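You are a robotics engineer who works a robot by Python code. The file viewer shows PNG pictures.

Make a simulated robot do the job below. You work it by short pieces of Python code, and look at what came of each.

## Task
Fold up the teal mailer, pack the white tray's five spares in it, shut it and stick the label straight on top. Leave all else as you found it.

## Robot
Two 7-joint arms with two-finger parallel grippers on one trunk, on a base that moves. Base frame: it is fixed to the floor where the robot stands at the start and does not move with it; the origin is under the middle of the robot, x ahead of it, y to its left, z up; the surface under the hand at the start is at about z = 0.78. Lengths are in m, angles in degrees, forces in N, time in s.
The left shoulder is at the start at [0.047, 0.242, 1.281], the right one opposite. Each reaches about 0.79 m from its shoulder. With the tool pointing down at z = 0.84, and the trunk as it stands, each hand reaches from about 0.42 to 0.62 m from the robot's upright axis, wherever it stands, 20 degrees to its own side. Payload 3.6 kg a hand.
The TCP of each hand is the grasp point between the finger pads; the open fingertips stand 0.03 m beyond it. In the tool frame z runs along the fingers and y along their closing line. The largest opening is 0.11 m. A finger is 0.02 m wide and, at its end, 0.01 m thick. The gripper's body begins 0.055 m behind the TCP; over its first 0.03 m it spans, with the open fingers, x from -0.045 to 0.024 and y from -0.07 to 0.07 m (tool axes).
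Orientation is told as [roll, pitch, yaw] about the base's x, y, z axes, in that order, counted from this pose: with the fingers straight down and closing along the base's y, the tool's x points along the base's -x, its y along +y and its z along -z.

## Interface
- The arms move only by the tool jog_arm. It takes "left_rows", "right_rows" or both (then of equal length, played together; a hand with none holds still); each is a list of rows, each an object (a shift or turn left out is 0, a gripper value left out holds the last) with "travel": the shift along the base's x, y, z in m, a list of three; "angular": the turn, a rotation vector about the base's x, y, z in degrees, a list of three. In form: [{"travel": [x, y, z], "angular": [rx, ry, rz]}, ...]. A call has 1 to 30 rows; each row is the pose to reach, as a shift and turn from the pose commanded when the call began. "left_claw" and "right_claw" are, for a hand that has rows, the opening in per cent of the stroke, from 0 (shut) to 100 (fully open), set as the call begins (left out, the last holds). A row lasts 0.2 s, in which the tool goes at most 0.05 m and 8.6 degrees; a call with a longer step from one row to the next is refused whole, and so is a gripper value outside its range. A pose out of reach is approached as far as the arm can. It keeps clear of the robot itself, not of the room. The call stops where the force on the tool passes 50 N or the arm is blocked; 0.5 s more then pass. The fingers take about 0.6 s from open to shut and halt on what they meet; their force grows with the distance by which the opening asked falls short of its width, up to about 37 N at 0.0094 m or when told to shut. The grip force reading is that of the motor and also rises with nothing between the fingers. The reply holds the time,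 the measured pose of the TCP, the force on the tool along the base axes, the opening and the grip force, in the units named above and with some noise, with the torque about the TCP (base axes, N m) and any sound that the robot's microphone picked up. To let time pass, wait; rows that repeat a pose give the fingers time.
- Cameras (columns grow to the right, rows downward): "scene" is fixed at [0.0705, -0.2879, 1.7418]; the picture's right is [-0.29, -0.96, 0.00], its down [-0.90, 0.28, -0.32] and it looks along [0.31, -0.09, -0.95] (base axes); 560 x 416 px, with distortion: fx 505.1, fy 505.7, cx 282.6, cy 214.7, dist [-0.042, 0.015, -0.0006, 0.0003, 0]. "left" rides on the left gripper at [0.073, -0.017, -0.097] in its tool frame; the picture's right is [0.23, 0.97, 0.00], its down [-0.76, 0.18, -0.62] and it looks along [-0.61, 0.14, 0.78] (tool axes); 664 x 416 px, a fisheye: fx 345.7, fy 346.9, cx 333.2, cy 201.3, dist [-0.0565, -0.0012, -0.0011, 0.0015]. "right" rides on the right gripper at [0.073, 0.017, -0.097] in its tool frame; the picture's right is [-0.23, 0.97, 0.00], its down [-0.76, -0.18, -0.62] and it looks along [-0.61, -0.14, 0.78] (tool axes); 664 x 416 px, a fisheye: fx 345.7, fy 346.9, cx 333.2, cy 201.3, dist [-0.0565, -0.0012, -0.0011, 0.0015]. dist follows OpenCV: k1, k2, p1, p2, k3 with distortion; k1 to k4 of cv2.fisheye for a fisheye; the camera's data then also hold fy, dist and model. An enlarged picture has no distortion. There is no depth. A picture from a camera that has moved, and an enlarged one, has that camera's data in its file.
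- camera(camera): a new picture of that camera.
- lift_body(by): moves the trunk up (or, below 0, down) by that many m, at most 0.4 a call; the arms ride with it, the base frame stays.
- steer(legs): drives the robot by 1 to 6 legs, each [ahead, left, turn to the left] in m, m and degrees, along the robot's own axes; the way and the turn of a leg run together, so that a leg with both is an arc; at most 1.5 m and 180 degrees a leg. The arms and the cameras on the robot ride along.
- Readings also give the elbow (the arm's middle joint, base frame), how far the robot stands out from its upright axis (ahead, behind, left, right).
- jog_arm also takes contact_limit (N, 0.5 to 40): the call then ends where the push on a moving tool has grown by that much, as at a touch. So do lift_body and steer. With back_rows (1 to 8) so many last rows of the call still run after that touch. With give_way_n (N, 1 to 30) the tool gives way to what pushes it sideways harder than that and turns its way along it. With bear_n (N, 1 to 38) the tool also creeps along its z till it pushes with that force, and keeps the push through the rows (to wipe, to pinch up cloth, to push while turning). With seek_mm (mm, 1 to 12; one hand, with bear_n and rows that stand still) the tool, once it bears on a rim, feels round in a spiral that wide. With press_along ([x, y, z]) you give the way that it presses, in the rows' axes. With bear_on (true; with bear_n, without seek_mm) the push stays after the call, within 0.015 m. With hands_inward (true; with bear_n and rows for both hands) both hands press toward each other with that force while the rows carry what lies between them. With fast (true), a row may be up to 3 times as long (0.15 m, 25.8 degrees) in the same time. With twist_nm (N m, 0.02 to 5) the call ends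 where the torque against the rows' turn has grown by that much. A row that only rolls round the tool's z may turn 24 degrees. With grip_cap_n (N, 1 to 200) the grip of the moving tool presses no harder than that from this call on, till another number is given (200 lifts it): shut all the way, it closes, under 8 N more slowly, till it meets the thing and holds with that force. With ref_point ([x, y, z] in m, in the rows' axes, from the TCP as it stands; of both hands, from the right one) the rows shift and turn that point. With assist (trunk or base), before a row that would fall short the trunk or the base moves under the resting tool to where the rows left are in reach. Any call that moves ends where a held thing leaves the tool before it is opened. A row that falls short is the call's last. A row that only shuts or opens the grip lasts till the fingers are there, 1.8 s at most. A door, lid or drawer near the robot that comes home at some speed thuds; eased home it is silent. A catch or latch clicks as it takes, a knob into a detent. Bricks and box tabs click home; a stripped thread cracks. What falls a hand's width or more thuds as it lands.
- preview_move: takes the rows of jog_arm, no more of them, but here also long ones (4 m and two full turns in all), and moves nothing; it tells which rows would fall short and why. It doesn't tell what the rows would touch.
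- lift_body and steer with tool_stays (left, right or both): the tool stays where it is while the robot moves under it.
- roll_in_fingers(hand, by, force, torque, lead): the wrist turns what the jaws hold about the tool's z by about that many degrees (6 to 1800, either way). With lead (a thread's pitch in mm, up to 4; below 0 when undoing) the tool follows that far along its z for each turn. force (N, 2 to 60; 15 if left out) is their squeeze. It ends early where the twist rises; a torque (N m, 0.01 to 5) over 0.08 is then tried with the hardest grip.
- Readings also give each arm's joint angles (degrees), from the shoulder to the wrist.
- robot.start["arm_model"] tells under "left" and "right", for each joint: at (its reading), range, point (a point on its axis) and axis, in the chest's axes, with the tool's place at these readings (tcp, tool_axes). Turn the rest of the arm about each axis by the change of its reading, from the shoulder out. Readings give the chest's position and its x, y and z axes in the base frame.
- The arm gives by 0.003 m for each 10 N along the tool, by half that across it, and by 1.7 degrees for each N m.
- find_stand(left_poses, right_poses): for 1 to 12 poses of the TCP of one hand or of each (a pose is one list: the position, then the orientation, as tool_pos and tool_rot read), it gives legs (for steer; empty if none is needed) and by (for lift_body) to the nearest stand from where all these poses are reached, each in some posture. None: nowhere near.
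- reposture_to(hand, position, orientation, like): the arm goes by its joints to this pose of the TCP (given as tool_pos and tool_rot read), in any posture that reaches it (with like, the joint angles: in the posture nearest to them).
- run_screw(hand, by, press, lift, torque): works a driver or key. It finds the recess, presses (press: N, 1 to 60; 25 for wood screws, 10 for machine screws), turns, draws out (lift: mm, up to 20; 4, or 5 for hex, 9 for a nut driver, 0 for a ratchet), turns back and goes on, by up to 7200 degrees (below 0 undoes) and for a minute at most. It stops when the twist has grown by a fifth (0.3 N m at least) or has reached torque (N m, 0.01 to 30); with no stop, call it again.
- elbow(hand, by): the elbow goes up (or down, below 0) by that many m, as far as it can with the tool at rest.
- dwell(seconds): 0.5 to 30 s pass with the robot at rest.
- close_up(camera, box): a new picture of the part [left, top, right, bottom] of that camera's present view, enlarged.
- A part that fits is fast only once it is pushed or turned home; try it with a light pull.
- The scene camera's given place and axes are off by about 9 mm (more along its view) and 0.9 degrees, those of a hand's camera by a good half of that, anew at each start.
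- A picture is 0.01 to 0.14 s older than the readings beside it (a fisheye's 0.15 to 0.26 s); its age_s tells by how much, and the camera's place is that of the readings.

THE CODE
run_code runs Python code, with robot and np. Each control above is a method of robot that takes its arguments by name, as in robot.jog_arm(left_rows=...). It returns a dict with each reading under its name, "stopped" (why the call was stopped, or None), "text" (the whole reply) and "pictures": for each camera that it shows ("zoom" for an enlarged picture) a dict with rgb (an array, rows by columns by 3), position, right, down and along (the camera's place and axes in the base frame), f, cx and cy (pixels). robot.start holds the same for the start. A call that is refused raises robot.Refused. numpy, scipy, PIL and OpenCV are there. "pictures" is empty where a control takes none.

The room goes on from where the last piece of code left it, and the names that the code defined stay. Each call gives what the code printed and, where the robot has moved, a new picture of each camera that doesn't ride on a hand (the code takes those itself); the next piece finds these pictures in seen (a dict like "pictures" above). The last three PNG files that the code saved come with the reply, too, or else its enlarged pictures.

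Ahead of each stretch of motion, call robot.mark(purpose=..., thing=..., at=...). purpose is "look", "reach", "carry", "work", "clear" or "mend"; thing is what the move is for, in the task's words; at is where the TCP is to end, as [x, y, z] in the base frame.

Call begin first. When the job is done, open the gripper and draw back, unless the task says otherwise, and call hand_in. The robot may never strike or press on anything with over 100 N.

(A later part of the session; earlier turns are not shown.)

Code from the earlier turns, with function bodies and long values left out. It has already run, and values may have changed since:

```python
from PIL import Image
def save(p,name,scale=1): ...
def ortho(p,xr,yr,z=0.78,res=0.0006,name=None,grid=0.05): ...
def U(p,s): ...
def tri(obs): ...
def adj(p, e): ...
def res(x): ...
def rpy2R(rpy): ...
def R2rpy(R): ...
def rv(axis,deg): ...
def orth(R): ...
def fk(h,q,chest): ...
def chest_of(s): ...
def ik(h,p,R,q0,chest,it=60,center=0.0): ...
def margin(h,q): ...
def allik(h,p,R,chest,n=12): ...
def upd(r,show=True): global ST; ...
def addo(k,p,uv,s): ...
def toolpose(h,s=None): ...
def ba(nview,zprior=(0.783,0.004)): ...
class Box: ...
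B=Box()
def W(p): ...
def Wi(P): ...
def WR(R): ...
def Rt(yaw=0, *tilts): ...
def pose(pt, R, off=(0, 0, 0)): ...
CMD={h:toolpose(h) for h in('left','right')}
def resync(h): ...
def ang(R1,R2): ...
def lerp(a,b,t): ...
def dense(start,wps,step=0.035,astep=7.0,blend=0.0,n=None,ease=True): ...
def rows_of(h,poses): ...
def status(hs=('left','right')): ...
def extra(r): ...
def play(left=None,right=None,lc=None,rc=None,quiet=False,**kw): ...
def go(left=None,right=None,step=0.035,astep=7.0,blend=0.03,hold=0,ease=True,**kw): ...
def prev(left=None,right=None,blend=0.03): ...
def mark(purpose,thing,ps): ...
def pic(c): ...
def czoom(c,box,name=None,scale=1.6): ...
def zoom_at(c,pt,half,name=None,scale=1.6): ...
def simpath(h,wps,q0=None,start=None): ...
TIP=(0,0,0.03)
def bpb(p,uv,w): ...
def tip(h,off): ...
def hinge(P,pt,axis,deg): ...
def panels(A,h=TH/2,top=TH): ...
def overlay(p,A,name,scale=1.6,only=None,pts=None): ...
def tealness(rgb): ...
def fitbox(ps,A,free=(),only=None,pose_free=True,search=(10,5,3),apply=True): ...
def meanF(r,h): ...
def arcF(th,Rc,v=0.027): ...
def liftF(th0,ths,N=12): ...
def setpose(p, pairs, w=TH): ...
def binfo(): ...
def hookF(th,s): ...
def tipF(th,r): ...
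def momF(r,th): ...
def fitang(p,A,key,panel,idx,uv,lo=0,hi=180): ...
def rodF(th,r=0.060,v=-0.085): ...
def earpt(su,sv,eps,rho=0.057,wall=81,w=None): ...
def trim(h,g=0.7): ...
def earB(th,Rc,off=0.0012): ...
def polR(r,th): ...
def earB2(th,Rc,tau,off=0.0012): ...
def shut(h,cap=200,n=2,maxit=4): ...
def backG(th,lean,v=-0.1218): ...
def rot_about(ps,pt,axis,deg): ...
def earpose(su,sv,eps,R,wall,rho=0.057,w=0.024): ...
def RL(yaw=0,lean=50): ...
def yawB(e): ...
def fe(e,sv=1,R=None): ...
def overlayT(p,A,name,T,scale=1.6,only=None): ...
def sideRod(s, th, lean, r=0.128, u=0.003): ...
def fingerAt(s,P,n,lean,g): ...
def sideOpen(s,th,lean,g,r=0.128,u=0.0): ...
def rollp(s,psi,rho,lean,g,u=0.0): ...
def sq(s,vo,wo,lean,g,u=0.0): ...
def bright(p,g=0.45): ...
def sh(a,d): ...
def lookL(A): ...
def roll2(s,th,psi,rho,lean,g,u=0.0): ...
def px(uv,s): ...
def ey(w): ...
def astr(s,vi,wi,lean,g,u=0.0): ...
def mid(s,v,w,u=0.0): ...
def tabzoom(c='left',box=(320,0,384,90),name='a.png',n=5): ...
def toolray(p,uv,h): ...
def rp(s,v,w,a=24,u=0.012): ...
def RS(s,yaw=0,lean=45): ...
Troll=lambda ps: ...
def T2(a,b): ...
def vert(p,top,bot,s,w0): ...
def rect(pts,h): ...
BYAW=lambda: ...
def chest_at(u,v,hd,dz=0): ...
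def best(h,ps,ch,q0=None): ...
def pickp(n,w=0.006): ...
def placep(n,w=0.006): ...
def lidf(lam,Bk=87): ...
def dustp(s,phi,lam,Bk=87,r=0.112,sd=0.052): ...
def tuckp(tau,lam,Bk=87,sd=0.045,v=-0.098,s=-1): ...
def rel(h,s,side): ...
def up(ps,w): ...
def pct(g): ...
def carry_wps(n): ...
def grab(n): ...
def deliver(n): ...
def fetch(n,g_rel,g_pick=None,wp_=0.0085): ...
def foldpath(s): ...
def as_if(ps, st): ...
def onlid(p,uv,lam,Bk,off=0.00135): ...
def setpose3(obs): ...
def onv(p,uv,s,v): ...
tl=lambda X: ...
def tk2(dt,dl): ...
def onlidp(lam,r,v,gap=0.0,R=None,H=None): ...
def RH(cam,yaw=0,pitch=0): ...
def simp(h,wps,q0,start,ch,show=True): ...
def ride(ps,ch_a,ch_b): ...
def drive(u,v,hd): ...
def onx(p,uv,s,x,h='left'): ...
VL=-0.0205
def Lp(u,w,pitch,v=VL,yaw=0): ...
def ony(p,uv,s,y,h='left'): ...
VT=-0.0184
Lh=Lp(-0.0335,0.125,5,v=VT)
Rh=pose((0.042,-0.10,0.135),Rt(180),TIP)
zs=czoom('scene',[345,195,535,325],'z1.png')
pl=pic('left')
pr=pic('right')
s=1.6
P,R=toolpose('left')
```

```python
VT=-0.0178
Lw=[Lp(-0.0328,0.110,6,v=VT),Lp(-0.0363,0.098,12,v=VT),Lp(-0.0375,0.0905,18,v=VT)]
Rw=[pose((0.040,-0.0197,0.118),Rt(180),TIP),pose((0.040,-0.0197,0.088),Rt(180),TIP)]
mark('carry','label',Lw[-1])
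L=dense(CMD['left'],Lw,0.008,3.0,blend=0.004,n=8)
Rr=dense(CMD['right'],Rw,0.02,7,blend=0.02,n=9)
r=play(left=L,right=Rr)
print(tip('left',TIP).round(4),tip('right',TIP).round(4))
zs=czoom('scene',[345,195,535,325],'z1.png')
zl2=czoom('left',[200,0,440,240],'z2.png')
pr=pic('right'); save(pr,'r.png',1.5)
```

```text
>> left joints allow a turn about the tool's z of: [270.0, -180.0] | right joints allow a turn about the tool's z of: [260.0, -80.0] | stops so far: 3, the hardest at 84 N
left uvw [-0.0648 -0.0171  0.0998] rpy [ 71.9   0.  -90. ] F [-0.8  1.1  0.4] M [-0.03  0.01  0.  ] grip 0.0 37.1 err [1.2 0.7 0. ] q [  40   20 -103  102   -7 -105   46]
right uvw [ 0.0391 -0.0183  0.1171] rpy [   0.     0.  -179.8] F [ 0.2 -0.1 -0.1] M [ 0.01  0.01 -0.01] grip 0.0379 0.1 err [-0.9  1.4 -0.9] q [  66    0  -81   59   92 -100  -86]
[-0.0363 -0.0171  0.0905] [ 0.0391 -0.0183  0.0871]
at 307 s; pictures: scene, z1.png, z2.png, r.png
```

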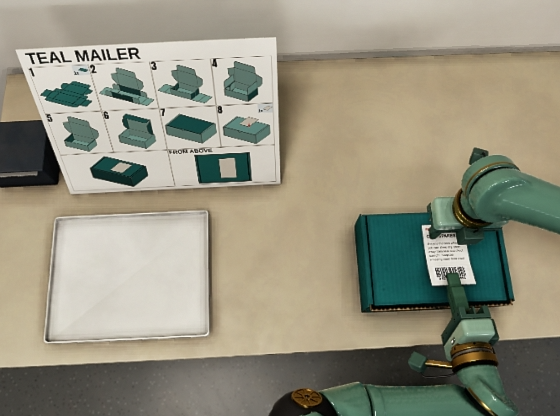

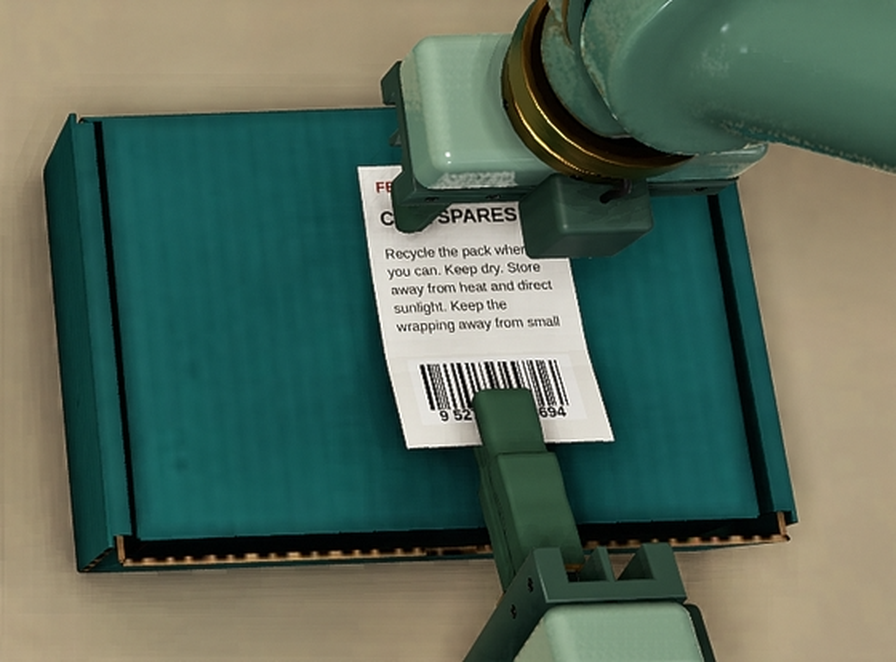

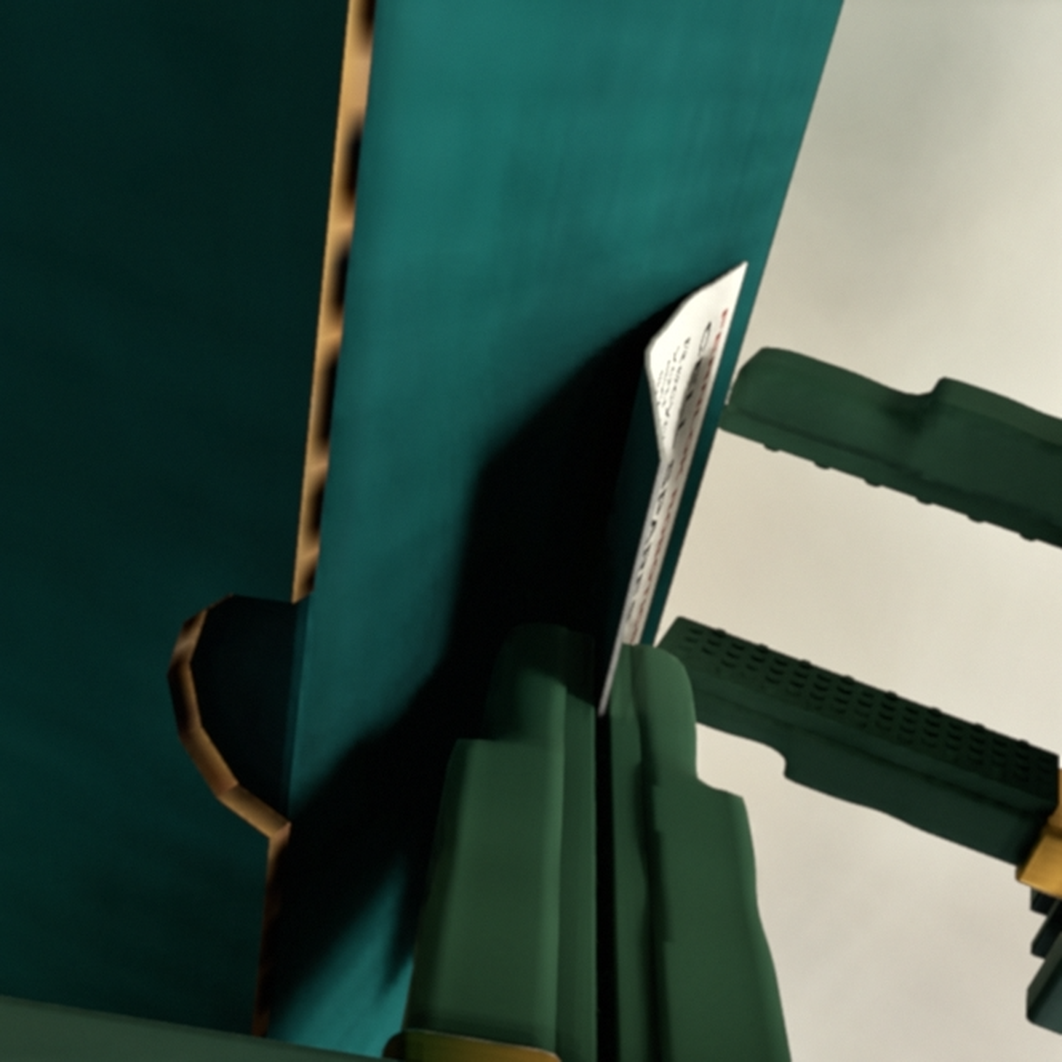

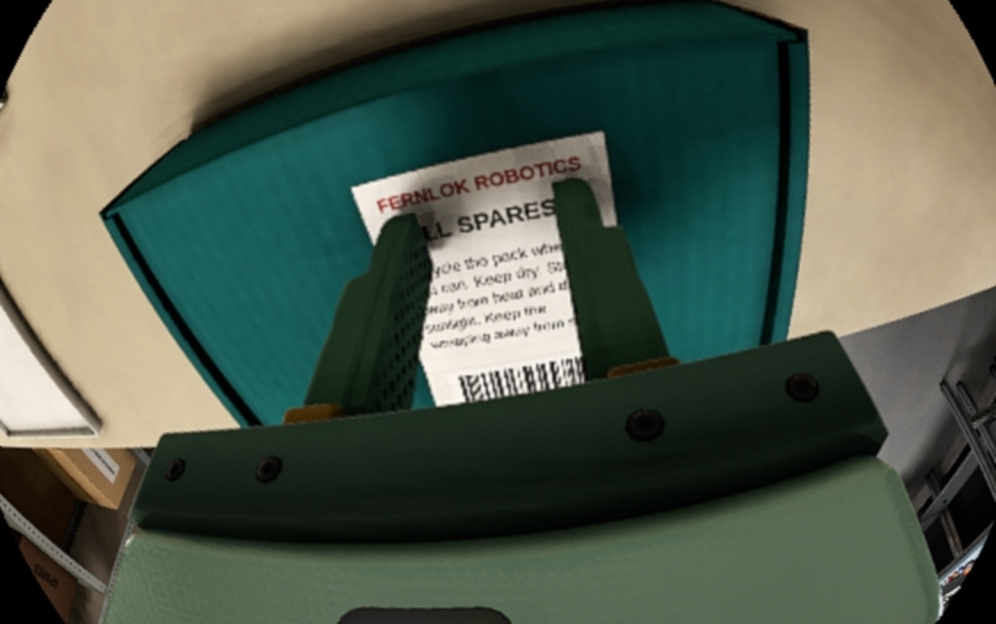

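```python
print('farL',bpb(zs,px((358,167),1.6),0.0797).round(4), 'R cam',bpb(pr,px((351,187),1.5),0.0797).round(4),bpb(pr,px((602,131),1.5),0.0797).round(4))
P,R=toolpose('left')
for nm,uv,y in [('nearL',(408,448),0),('nearR',(613,441),0)]:
    c=ony(zs,uv,1.6,y); print(nm,(c*1000).round(1),Wi(P+R@c).round(4))
Rp=pose((0.040,-0.0205,0.079),Rt(180),TIP)
mark('work','label',Rp)
r=play(right=dense(CMD['right'],[Rp],0.004,ease=False))
r=play(right=[CMD['right']]*4,bear_n=10,bear_on=True)
status(); print(tip('right',TIP).round(4))
zl2=czoom('left',[200,0,440,240],'z2.png')
```

```text
farL [0.0585 0.0182 0.0797] R cam [0.0628 0.0191 0.0797] [ 0.0628 -0.0562  0.0797]
nearL [35.3  0.  11.2] [-0.0541  0.0182  0.0963]
nearR [-40.1   0.   11.1] [-0.0543 -0.0573  0.0963]
  >> right joints allow a turn about the tool's z of: [260.0, -80.0] | stops so far: 3, the hardest at 84 N
right uvw [ 0.041  -0.0206  0.1107] rpy [   0.     0.  -179.8] F [-2.3 -0.9  1.7] M [-0.09  0.01 -0.04] grip 0.0379 0.1 err [ 1.  -0.1  1.7] q [ 66   0 -81  58  91 -99 -87]
  >> right joints allow a turn about the tool's z of: [260.0, -80.0] | stops so far: 3, the hardest at 84 N
right uvw [ 0.041  -0.0205  0.1106] rpy [ 1.000e-01  2.000e-01 -1.798e+02] F [-3.1 -2.7  8.2] M [-0.09  0.05 -0.02] grip 0.0382 0.2 err [-0.5 -0.4  2.5] q [ 66  -1 -81  58  91 -99 -87]
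left uvw [-0.0644 -0.017   0.0997] rpy [ 72.    0.1 -90. ] F [0.6 0.7 0. ] M [ 0.   -0.01  0.04] grip 0.0 36.9 err [ 1.6  0.8 -0.1] q [  40   20 -103  101   -7 -105   46]
right uvw [ 0.041  -0.0205  0.1106] rpy [ 1.000e-01  2.000e-01 -1.798e+02] F [-3.1 -2.7  8.2] M [-0.09  0.05 -0.02] grip 0.0382 0.2 err [-0.5 -0.4  2.5] q [ 66  -1 -81  58  91 -99 -87]
[ 0.0411 -0.0205  0.0806]
at 309 s; pictures: scene, z2.png
```

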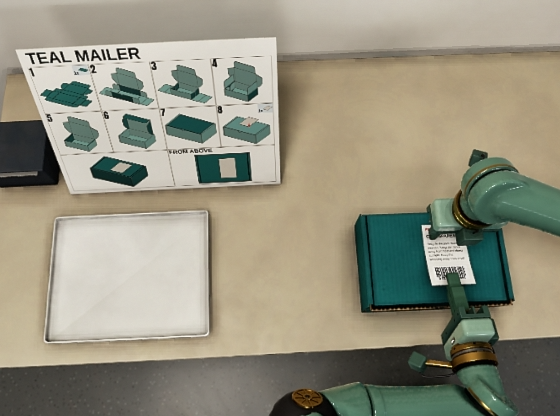

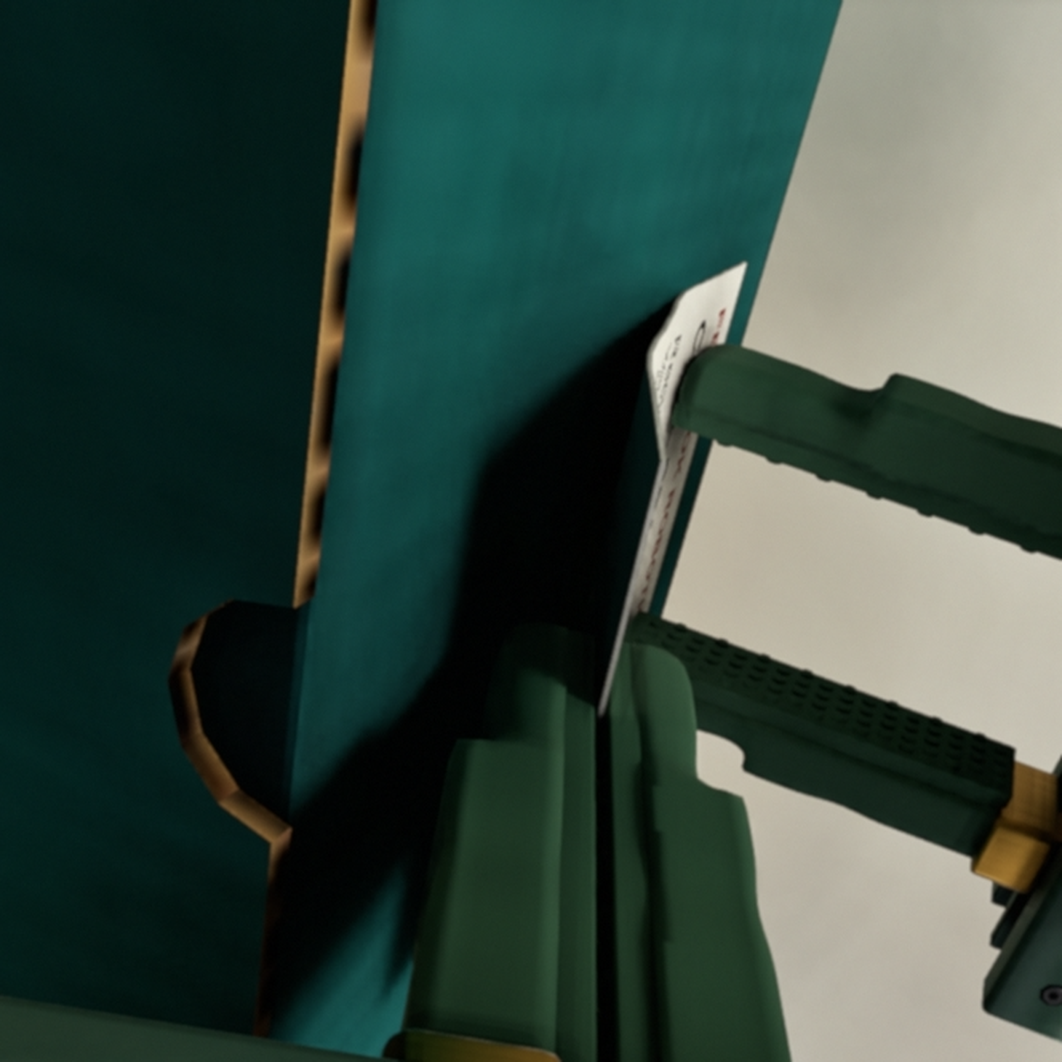

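```python
c=CMD['left']; zt=B.R.T@c[1][:,2]
a=sh(c,(0,0,0.0018))
Lw=[a,a,a]+[sh(a,-zt*d) for d in (0.006,0.016,0.030,0.045,0.055)]
mark('clear','label',Lw[-1])
r=play(left=Lw,lc=pct(0.006))
status(); print(tip('left',TIP).round(4))
zs=czoom('scene',[345,195,535,325],'z1.png')
zl2=czoom('left',[200,0,440,240],'z2.png')
```

```text
>> left joints allow a turn about the tool's z of: [290.0, -180.0] | stops so far: 3, the hardest at 84 N
left uvw [-0.118  -0.0162  0.1188] rpy [ 72.1  -0.1 -89.9] F [-0.4 -0.2  0. ] M [-0.02  0.02  0.  ] grip 0.0058 0.1 err [0.3 1.6 0.2] q [  35   21 -103  110   -9 -114   46]
left uvw [-0.118  -0.0162  0.1188] rpy [ 72.1  -0.1 -89.9] F [-0.4 -0.2  0. ] M [-0.02  0.02  0.  ] grip 0.0058 0.1 err [0.3 1.6 0.2] q [  35   21 -103  110   -9 -114   46]
right uvw [ 0.0412 -0.0204  0.1105] rpy [   0.     0.3 -179.8] F [-2.4 -2.7 10.6] M [-0.09 -0.05  0.04] grip 0.0382 0.3 err [-0.3 -0.3  2.4] q [ 65  -1 -81  58  91 -98 -87]
[-0.0894 -0.0162  0.1096]
at 311 s; pictures: scene, z1.png, z2.png
```

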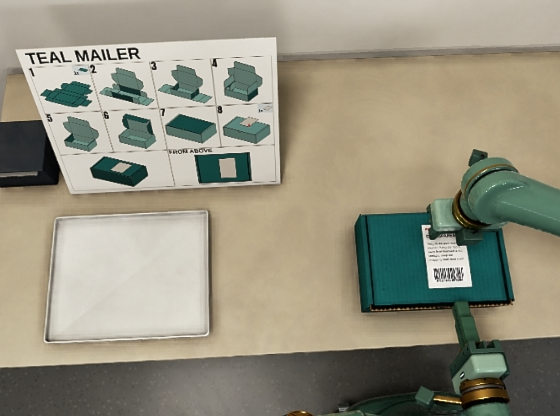

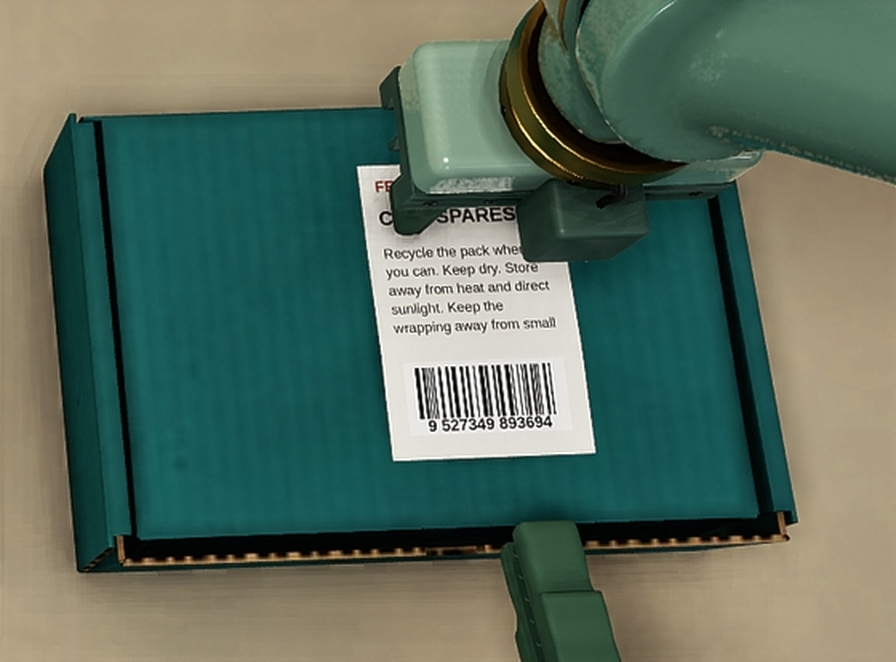

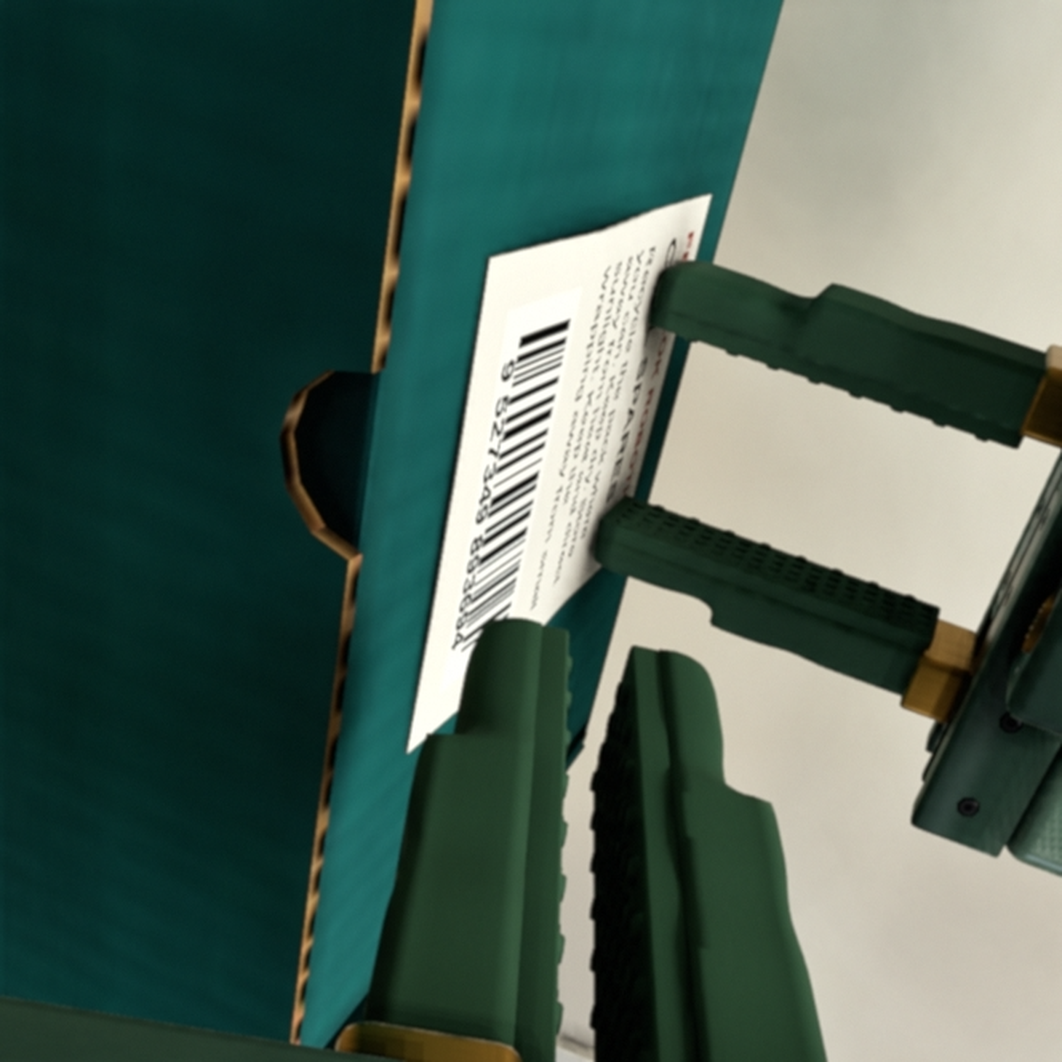

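```python
def Rq(u,w,v=-0.0197): return pose((u,v,w),Rt(180),TIP)
def dab(u0,u1,w1):
    rows=[Rq(u0,0.0845),Rq(u0+(u1-u0)*0.25,0.089),Rq(u0+(u1-u0)*0.75,0.089),Rq(u1,0.085),Rq(u1,w1+0.002),Rq(u1,w1)]
    mark('work','label',rows[-1])
    r=play(right=rows)
    if r['stopped']: return r
    r=play(right=[CMD['right']]*5,bear_n=10); print(tip('right',TIP).round(4)); return r
r=dab(0.041,0.0,0.078)
zl2=czoom('left',[200,0,440,240],'z2.png')
```

```text
>> right joints allow a turn about the tool's z of: [250.0, -90.0] | stops so far: 3, the hardest at 84 N
right uvw [-0.0022 -0.0187  0.1074] rpy [ 0.000e+00 -1.000e-01  1.797e+02] F [-1.5 -2.3  6.8] M [-0.06 -0.08 -0.05] grip 0.0379 0.1 err [-2.2  1.  -0.6] q [  64    3  -83   70   91 -102  -76]
  >> right joints allow a turn about the tool's z of: [250.0, -90.0] | stops so far: 3, the hardest at 84 N
right uvw [-0.0022 -0.0187  0.1073] rpy [ 0.000e+00 -1.000e-01  1.797e+02] F [-1.4 -2.1  8.4] M [-0.01 -0.03 -0.03] grip 0.0379 0.1 err [-0.2 -0.3  2.5] q [  64    3  -83   70   91 -102  -76]
[-0.0022 -0.0187  0.0773]
at 314 s; pictures: scene, z2.png
```

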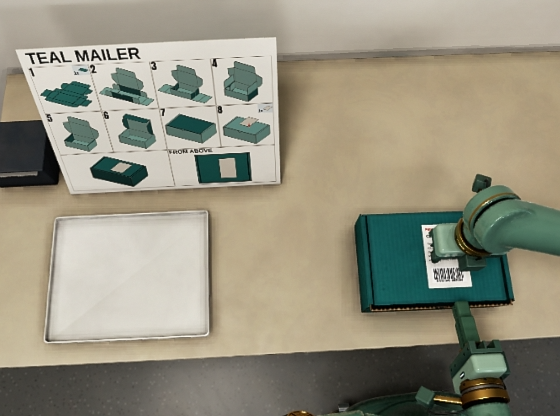

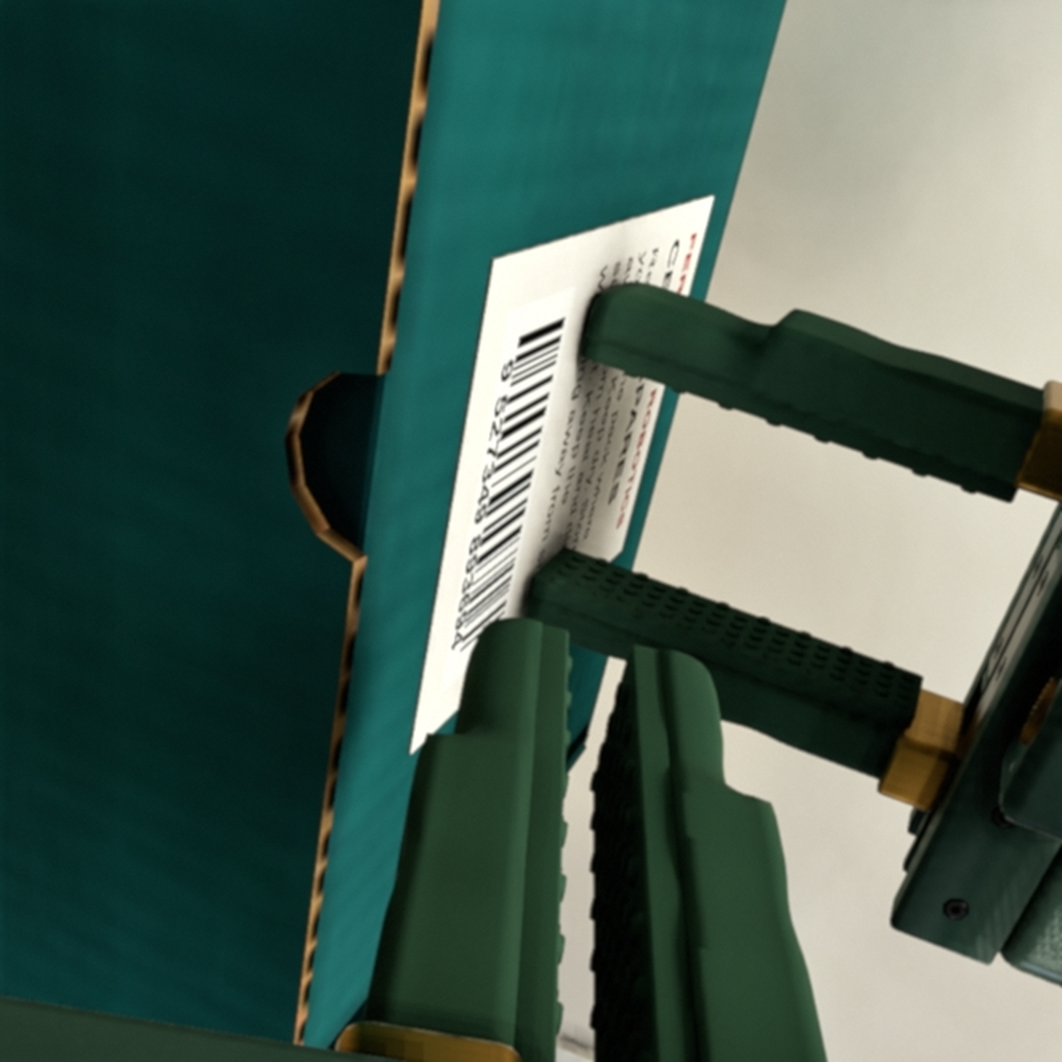

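```python
r=dab(-0.002,-0.038,0.0765)
zl2=czoom('left',[200,0,440,240],'z2.png')
zs=czoom('scene',[345,195,535,325],'z1.png')
```

```text
>> right joints allow a turn about the tool's z of: [240.0, -100.0] | stops so far: 3, the hardest at 84 N
right uvw [-0.0373 -0.0195  0.1087] rpy [ 1.000e-01 -1.000e-01 -1.799e+02] F [-0.8 -0.8  2.5] M [ 0.01 -0.01 -0.01] grip 0.038 0.1 err [0.7 0.2 2.2] q [  62    6  -85   80   91 -103  -69]
  >> right joints allow a turn about the tool's z of: [240.0, -100.0] | stops so far: 3, the hardest at 84 N
right uvw [-0.0373 -0.0194  0.1085] rpy [ 1.000e-01  0.000e+00 -1.799e+02] F [-2.  -1.7  9.3] M [-0.05 -0.03 -0.02] grip 0.038 0.1 err [-0.3 -0.3  2.8] q [  62    6  -86   80   91 -103  -69]
[-0.0373 -0.0195  0.0785]
at 317 s; pictures: scene, z2.png, z1.png
```

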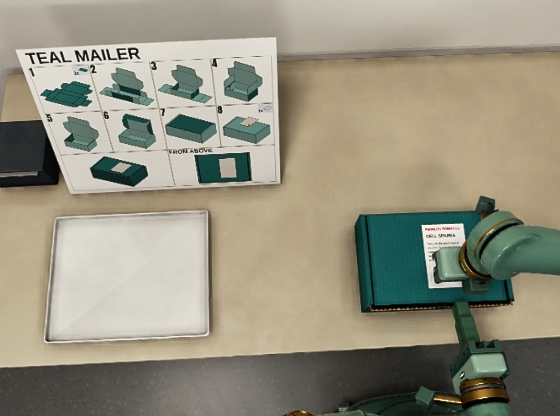

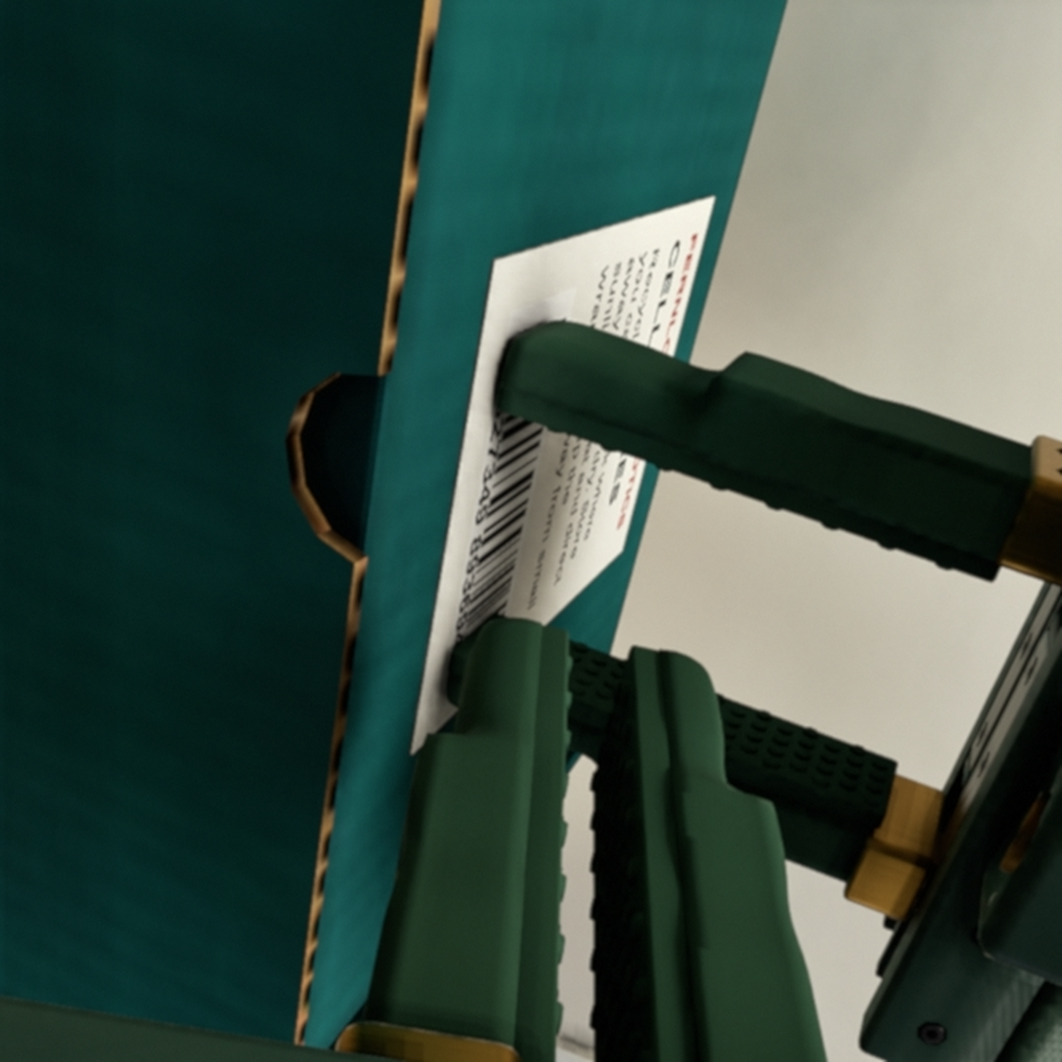

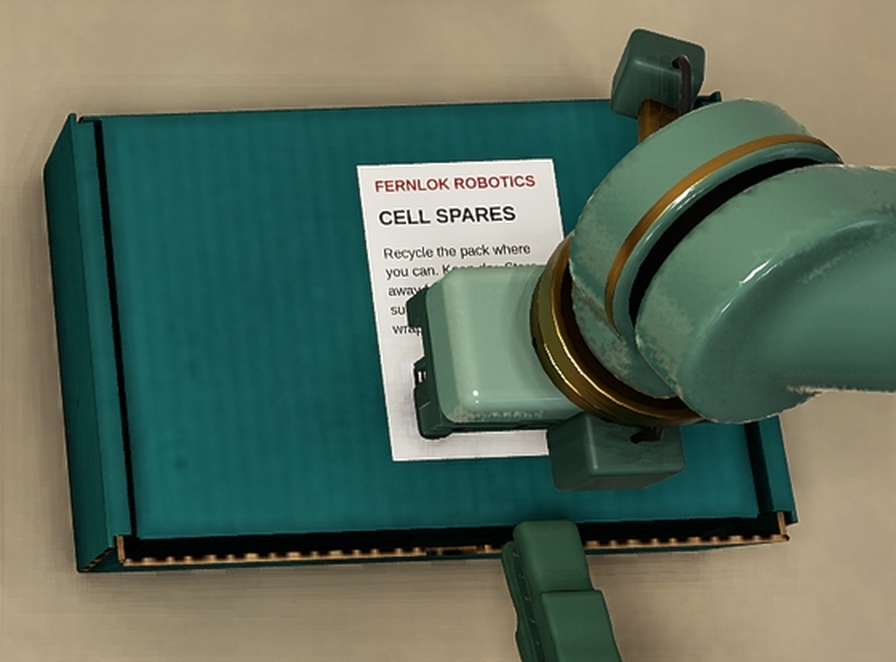

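```python
L1=Lp(-0.092,0.145,18,v=-0.010); L2=Lp(-0.085,0.23,22,v=0.20)
R1=Rq(-0.0373,0.100); R1b=Rq(-0.04,0.15,v=-0.05); R2=Rq(-0.06,0.22,v=-0.22)
prev(left=[L1,L2]); prev(right=[R1,R1b,R2])
simpath('left',[L1,L2]); simpath('right',[R1,R1b,R2])
```

```text
preview: left hand would fall short: row 2, 8, 9 (row 2: the arm would meet the robot's body; short by 0.007 m and 0.0 degrees; the last pose is in reach with the trunk moved by 0.05 m; with assist the robot looks for a place from which the rows are in reach)
preview: every row is in reach
left end q [ 17.  71. -65. 144. -10. -79.  23.] worst err 0.0160 min margin 0 elbow [-0.41  0.46  0.38]
right end q [  85.   46.  -91.  122.  113. -105.  -66.] worst err 0.0000 min margin 22 elbow [-0.13 -0.5   0.46]
at 317 s; pictures: scene
```

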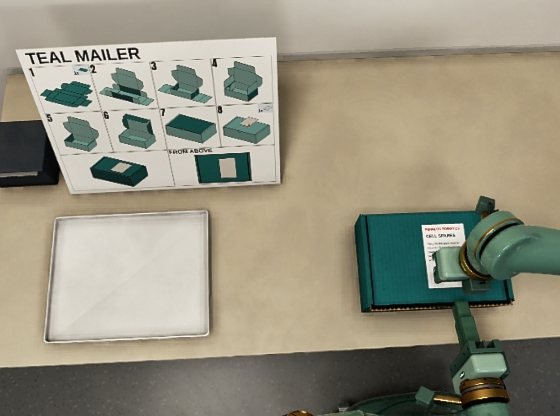

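```python
for L1,L2 in [(Lp(-0.085,0.135,18,v=0.015,yaw=-6),Lp(-0.07,0.18,18,v=0.25,yaw=-15)),(Lp(-0.082,0.135,16,v=0.015,yaw=-8),Lp(-0.06,0.19,10,v=0.27,yaw=-10))]:
    prev(left=[L1]); prev(left=[L1,L2]); simpath('left',[L1,L2])
```

```text
preview: every row is in reach
preview: every row is in reach
left end q [ 22.  82. -74. 126. -52. -45.  46.] worst err 0.0000 min margin 14 elbow [-0.42  0.47  0.43]
preview: every row is in reach
preview: every row is in reach
left end q [ 18.  79. -72. 122. -57. -55.  57.] worst err 0.0000 min margin 17 elbow [-0.42  0.47  0.42]
at 317 s; pictures: scene
```

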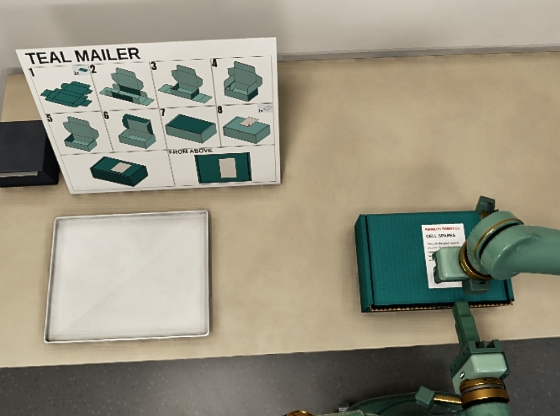

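```python
L1=Lp(-0.083,0.148,18,v=0.08,yaw=-9); L2=Lp(-0.075,0.19,16,v=0.26,yaw=-14)
R1=Rq(-0.0373,0.105); R1b=Rq(-0.042,0.15,v=-0.07); R2=Rq(-0.06,0.22,v=-0.23)
a=prev(left=[L1,L2])
assert 'every row is in reach' in a['text']
mark('clear','teal mailer',R2)
r=go(left=[L1],right=[R1,R1b],step=0.03,blend=0.015)
if not r['stopped']:
    r=go(left=[L2],right=[R2],step=0.04,lc=100,rc=100)
zs=czoom('scene',[345,195,535,325],'z1.png')
ps=pic('scene'); save(ps,'s.png',2)
pr=pic('right'); save(pr,'r.png',1.5)
```

```text
preview: every row is in reach
  >> left joints allow a turn about the tool's z of: [250.0, -280.0] | right joints allow a turn about the tool's z of: [240.0, -110.0] | stops so far: 3, the hardest at 84 N
left uvw [-0.109   0.0835  0.1564] rpy [ 72.3   0.  -99.1] F [ 0.6 -0.9 -0.8] M [0.01 0.05 0.01] grip 0.0058 0.1 err [ 2.2 -1.  -0.9] q [  51   45 -115  128  -16  -98   45]
right uvw [-0.0446 -0.0707  0.1781] rpy [-2.000e-01  1.000e-01 -1.797e+02] F [ 1.2  0.9 -1.4] M [-0.02 -0.01  0.03] grip 0.0378 0.0 err [-2.6 -0.7 -1.9] q [  70   17  -84   98  102 -111  -59]
  >> left joints allow a turn about the tool's z of: [230.0, -110.0] | right joints allow a turn about the tool's z of: [250.0, -130.0] | stops so far: 3, the hardest at 84 N
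left uvw [-0.1022  0.2691  0.1968] rpy [  73.9    0.2 -103.8] F [-0.7 -0.  -0.8] M [0.01 0.03 0.03] grip 0.1099 0.0 err [ 0.7  2.1 -1.5] q [  69   83 -125  126  -53  -54   57]
right uvw [-0.0599 -0.2295  0.2458] rpy [  -0.4    0.2 -179.8] F [ 0.2  0.3 -0.1] M [-0.    0.01  0.02] grip 0.1099 0.1 err [ 0.1  0.5 -4.2] q [  75   48  -81  123  114 -113  -64]
at 320 s; pictures: scene, z1.png, s.png, r.png
```

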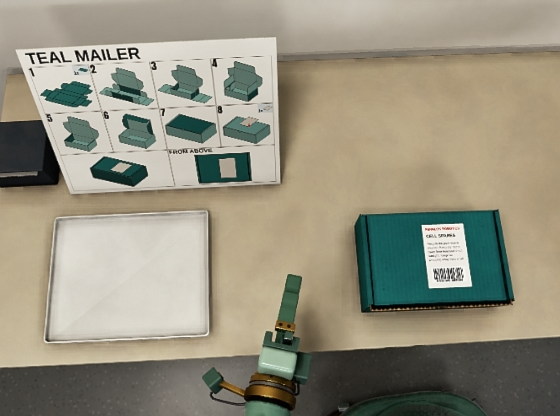

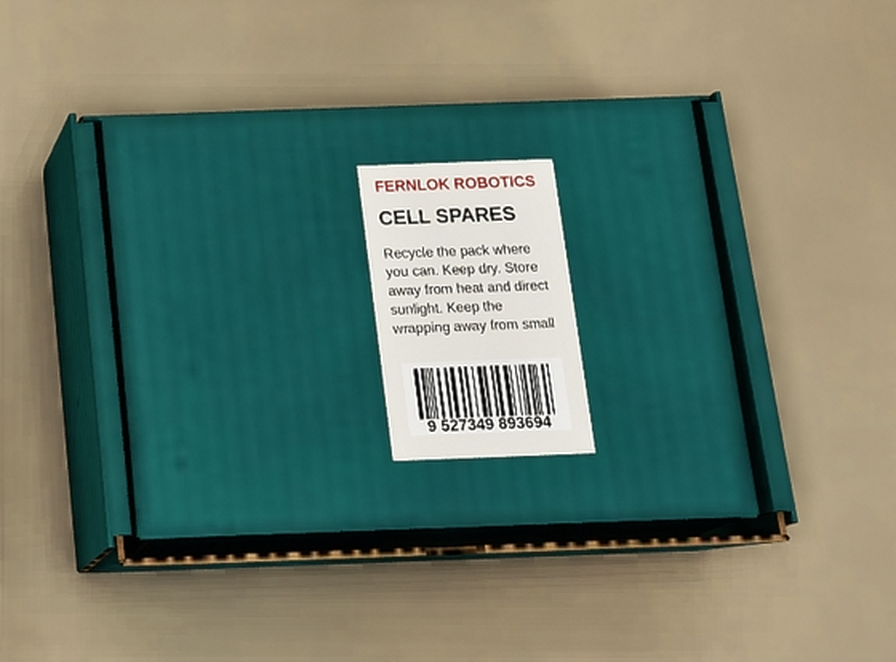

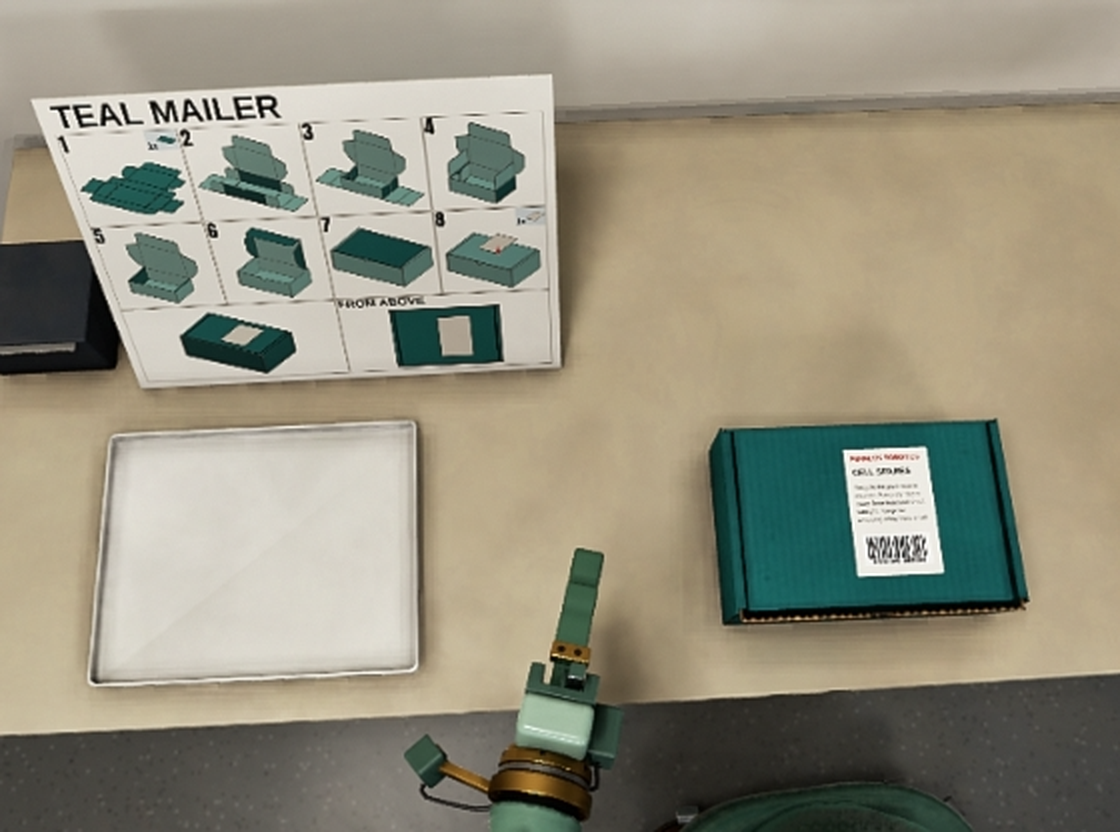

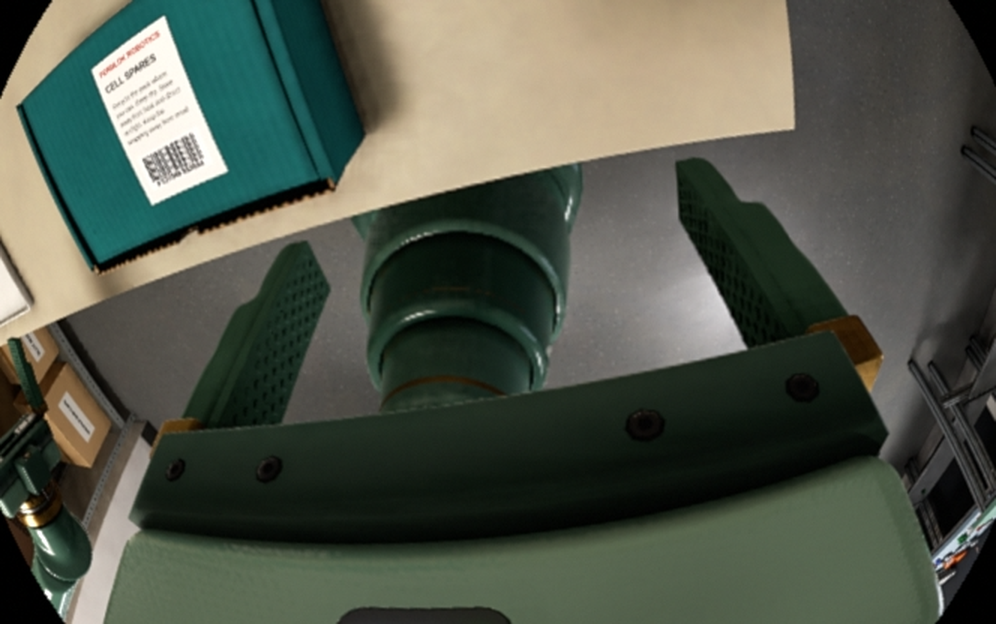

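```python
s=1.6
lid={k:bpb(zs,px(uv,s),w) for k,uv,w in [('FL',(137,539),0.077),('FR',(756,517),0.077),('BL',(101,122),0.080),('BR',(692,101),0.080)]}
lab={k:bpb(zs,px(uv,s),w) for k,uv,w in [('FL',(393,461),0.0777),('FR',(595,453),0.0777),('BL',(357,166),0.0798),('BR',(552,159),0.0798)]}
def yaw(d):
    a=(d['BL']+d['BR']-d['FL']-d['FR']); b=(d['BL']+d['FL']-d['BR']-d['FR'])
    return np.degrees(np.arctan2(a[1],a[0])).round(2),np.degrees(np.arctan2(-b[0],b[1])).round(2)
print('lid',yaw(lid),np.mean(list(lid.values()),0).round(4)); print('label',yaw(lab),np.mean(list(lab.values()),0).round(4))
a=np.asarray(robot.start['pictures']['scene']['rgb']).astype(np.uint8); b=np.asarray(ps['rgb']).astype(np.uint8)
Image.fromarray(np.hstack([a,b])).resize((1680,624),Image.LANCZOS).save('cmp.png')
pl=pic('left'); save(pl,'l.png',1.5)
zr=czoom('right',[0,0,260,190],'z2.png')
```

```text
lid (np.float64(-0.46), np.float64(0.04)) [-0.0003  0.0009  0.0785]
label (np.float64(-0.06), np.float64(0.17)) [ 0.0017 -0.0194  0.0787]
at 320 s; pictures: cmp.png, l.png, z2.png
```

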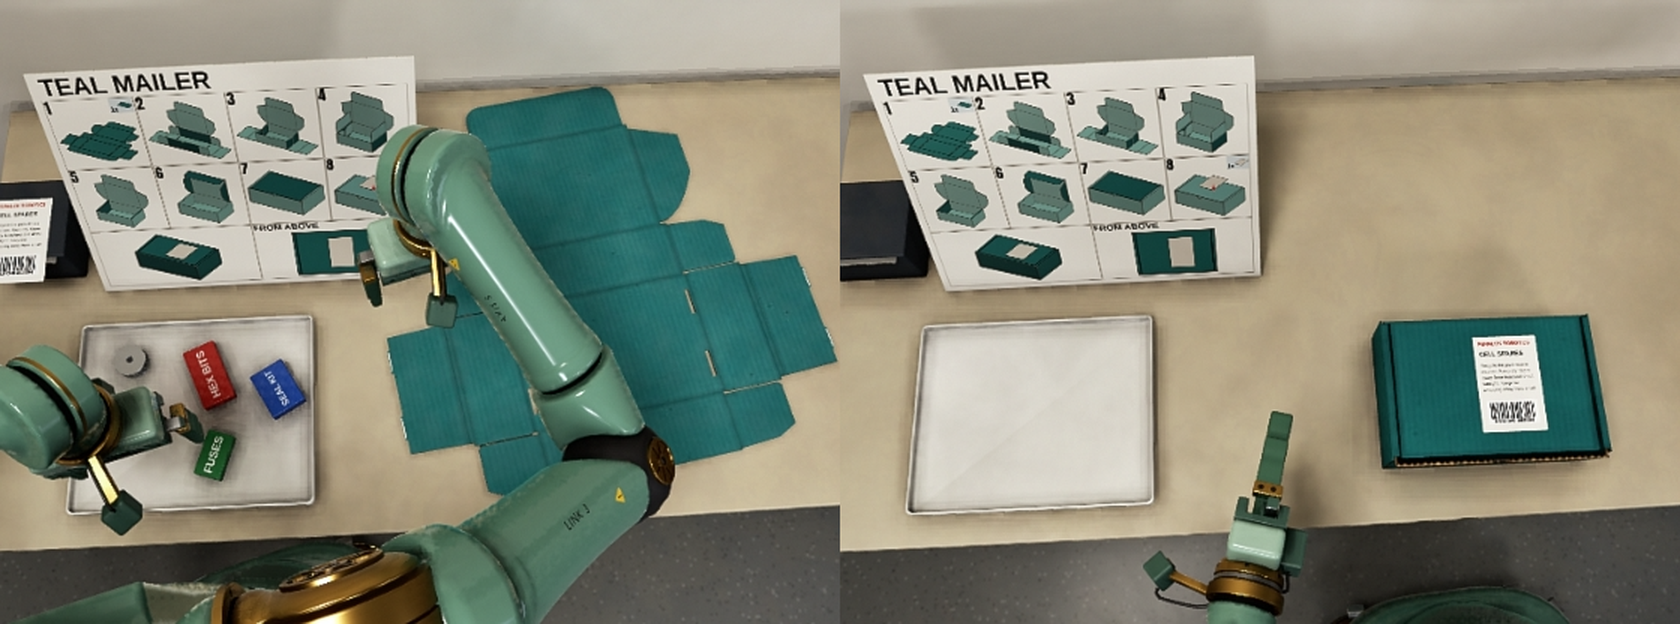

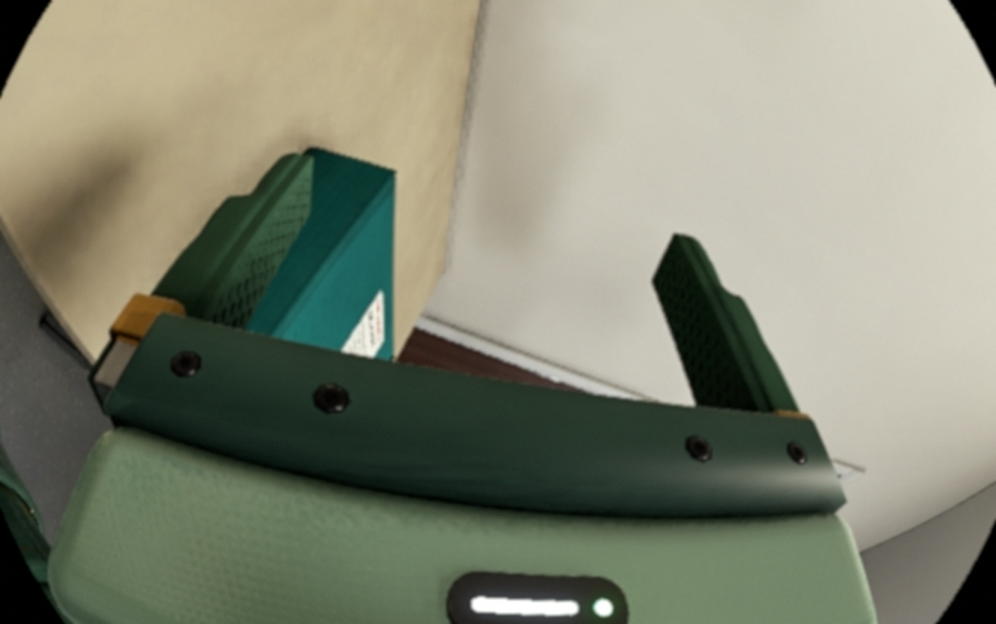

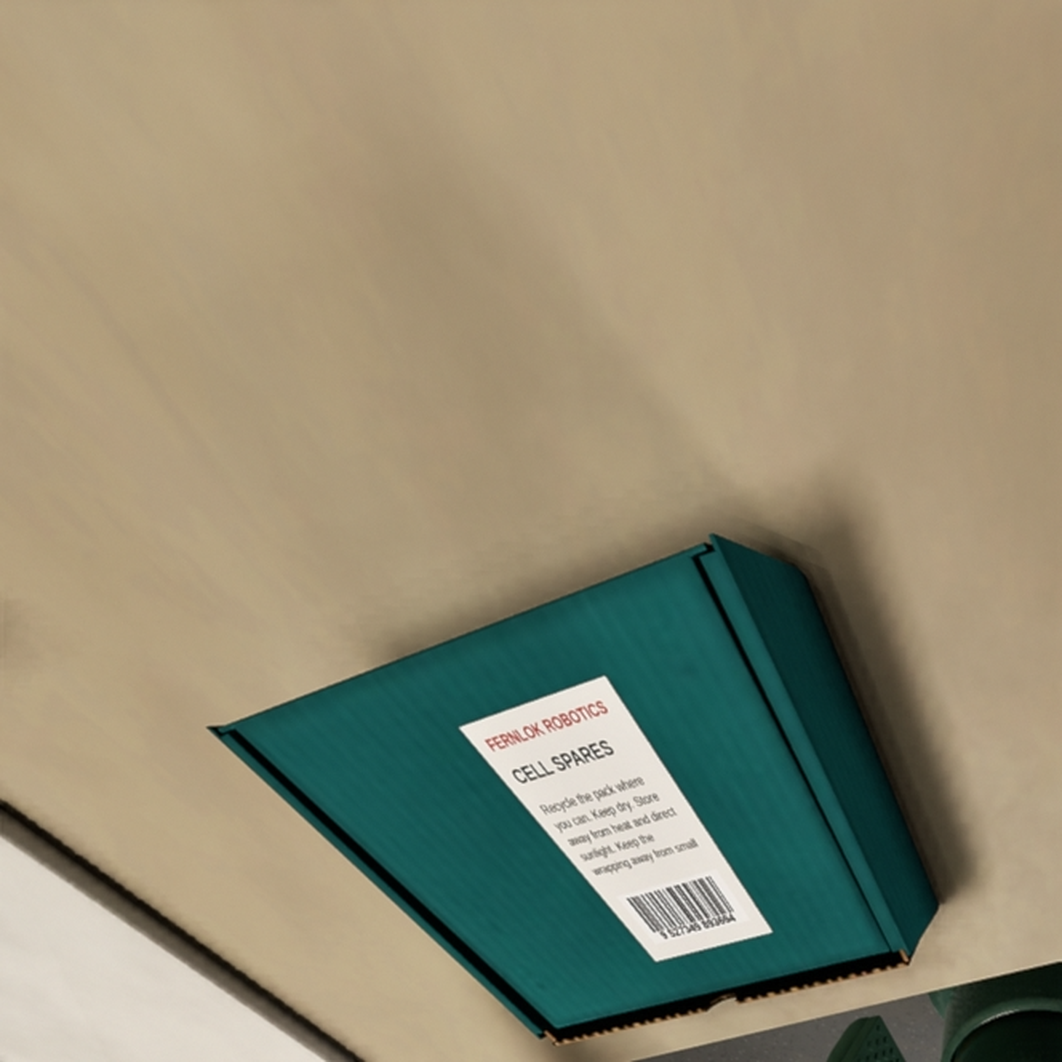

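Request:
hand_in()

```text
Handed in.
```

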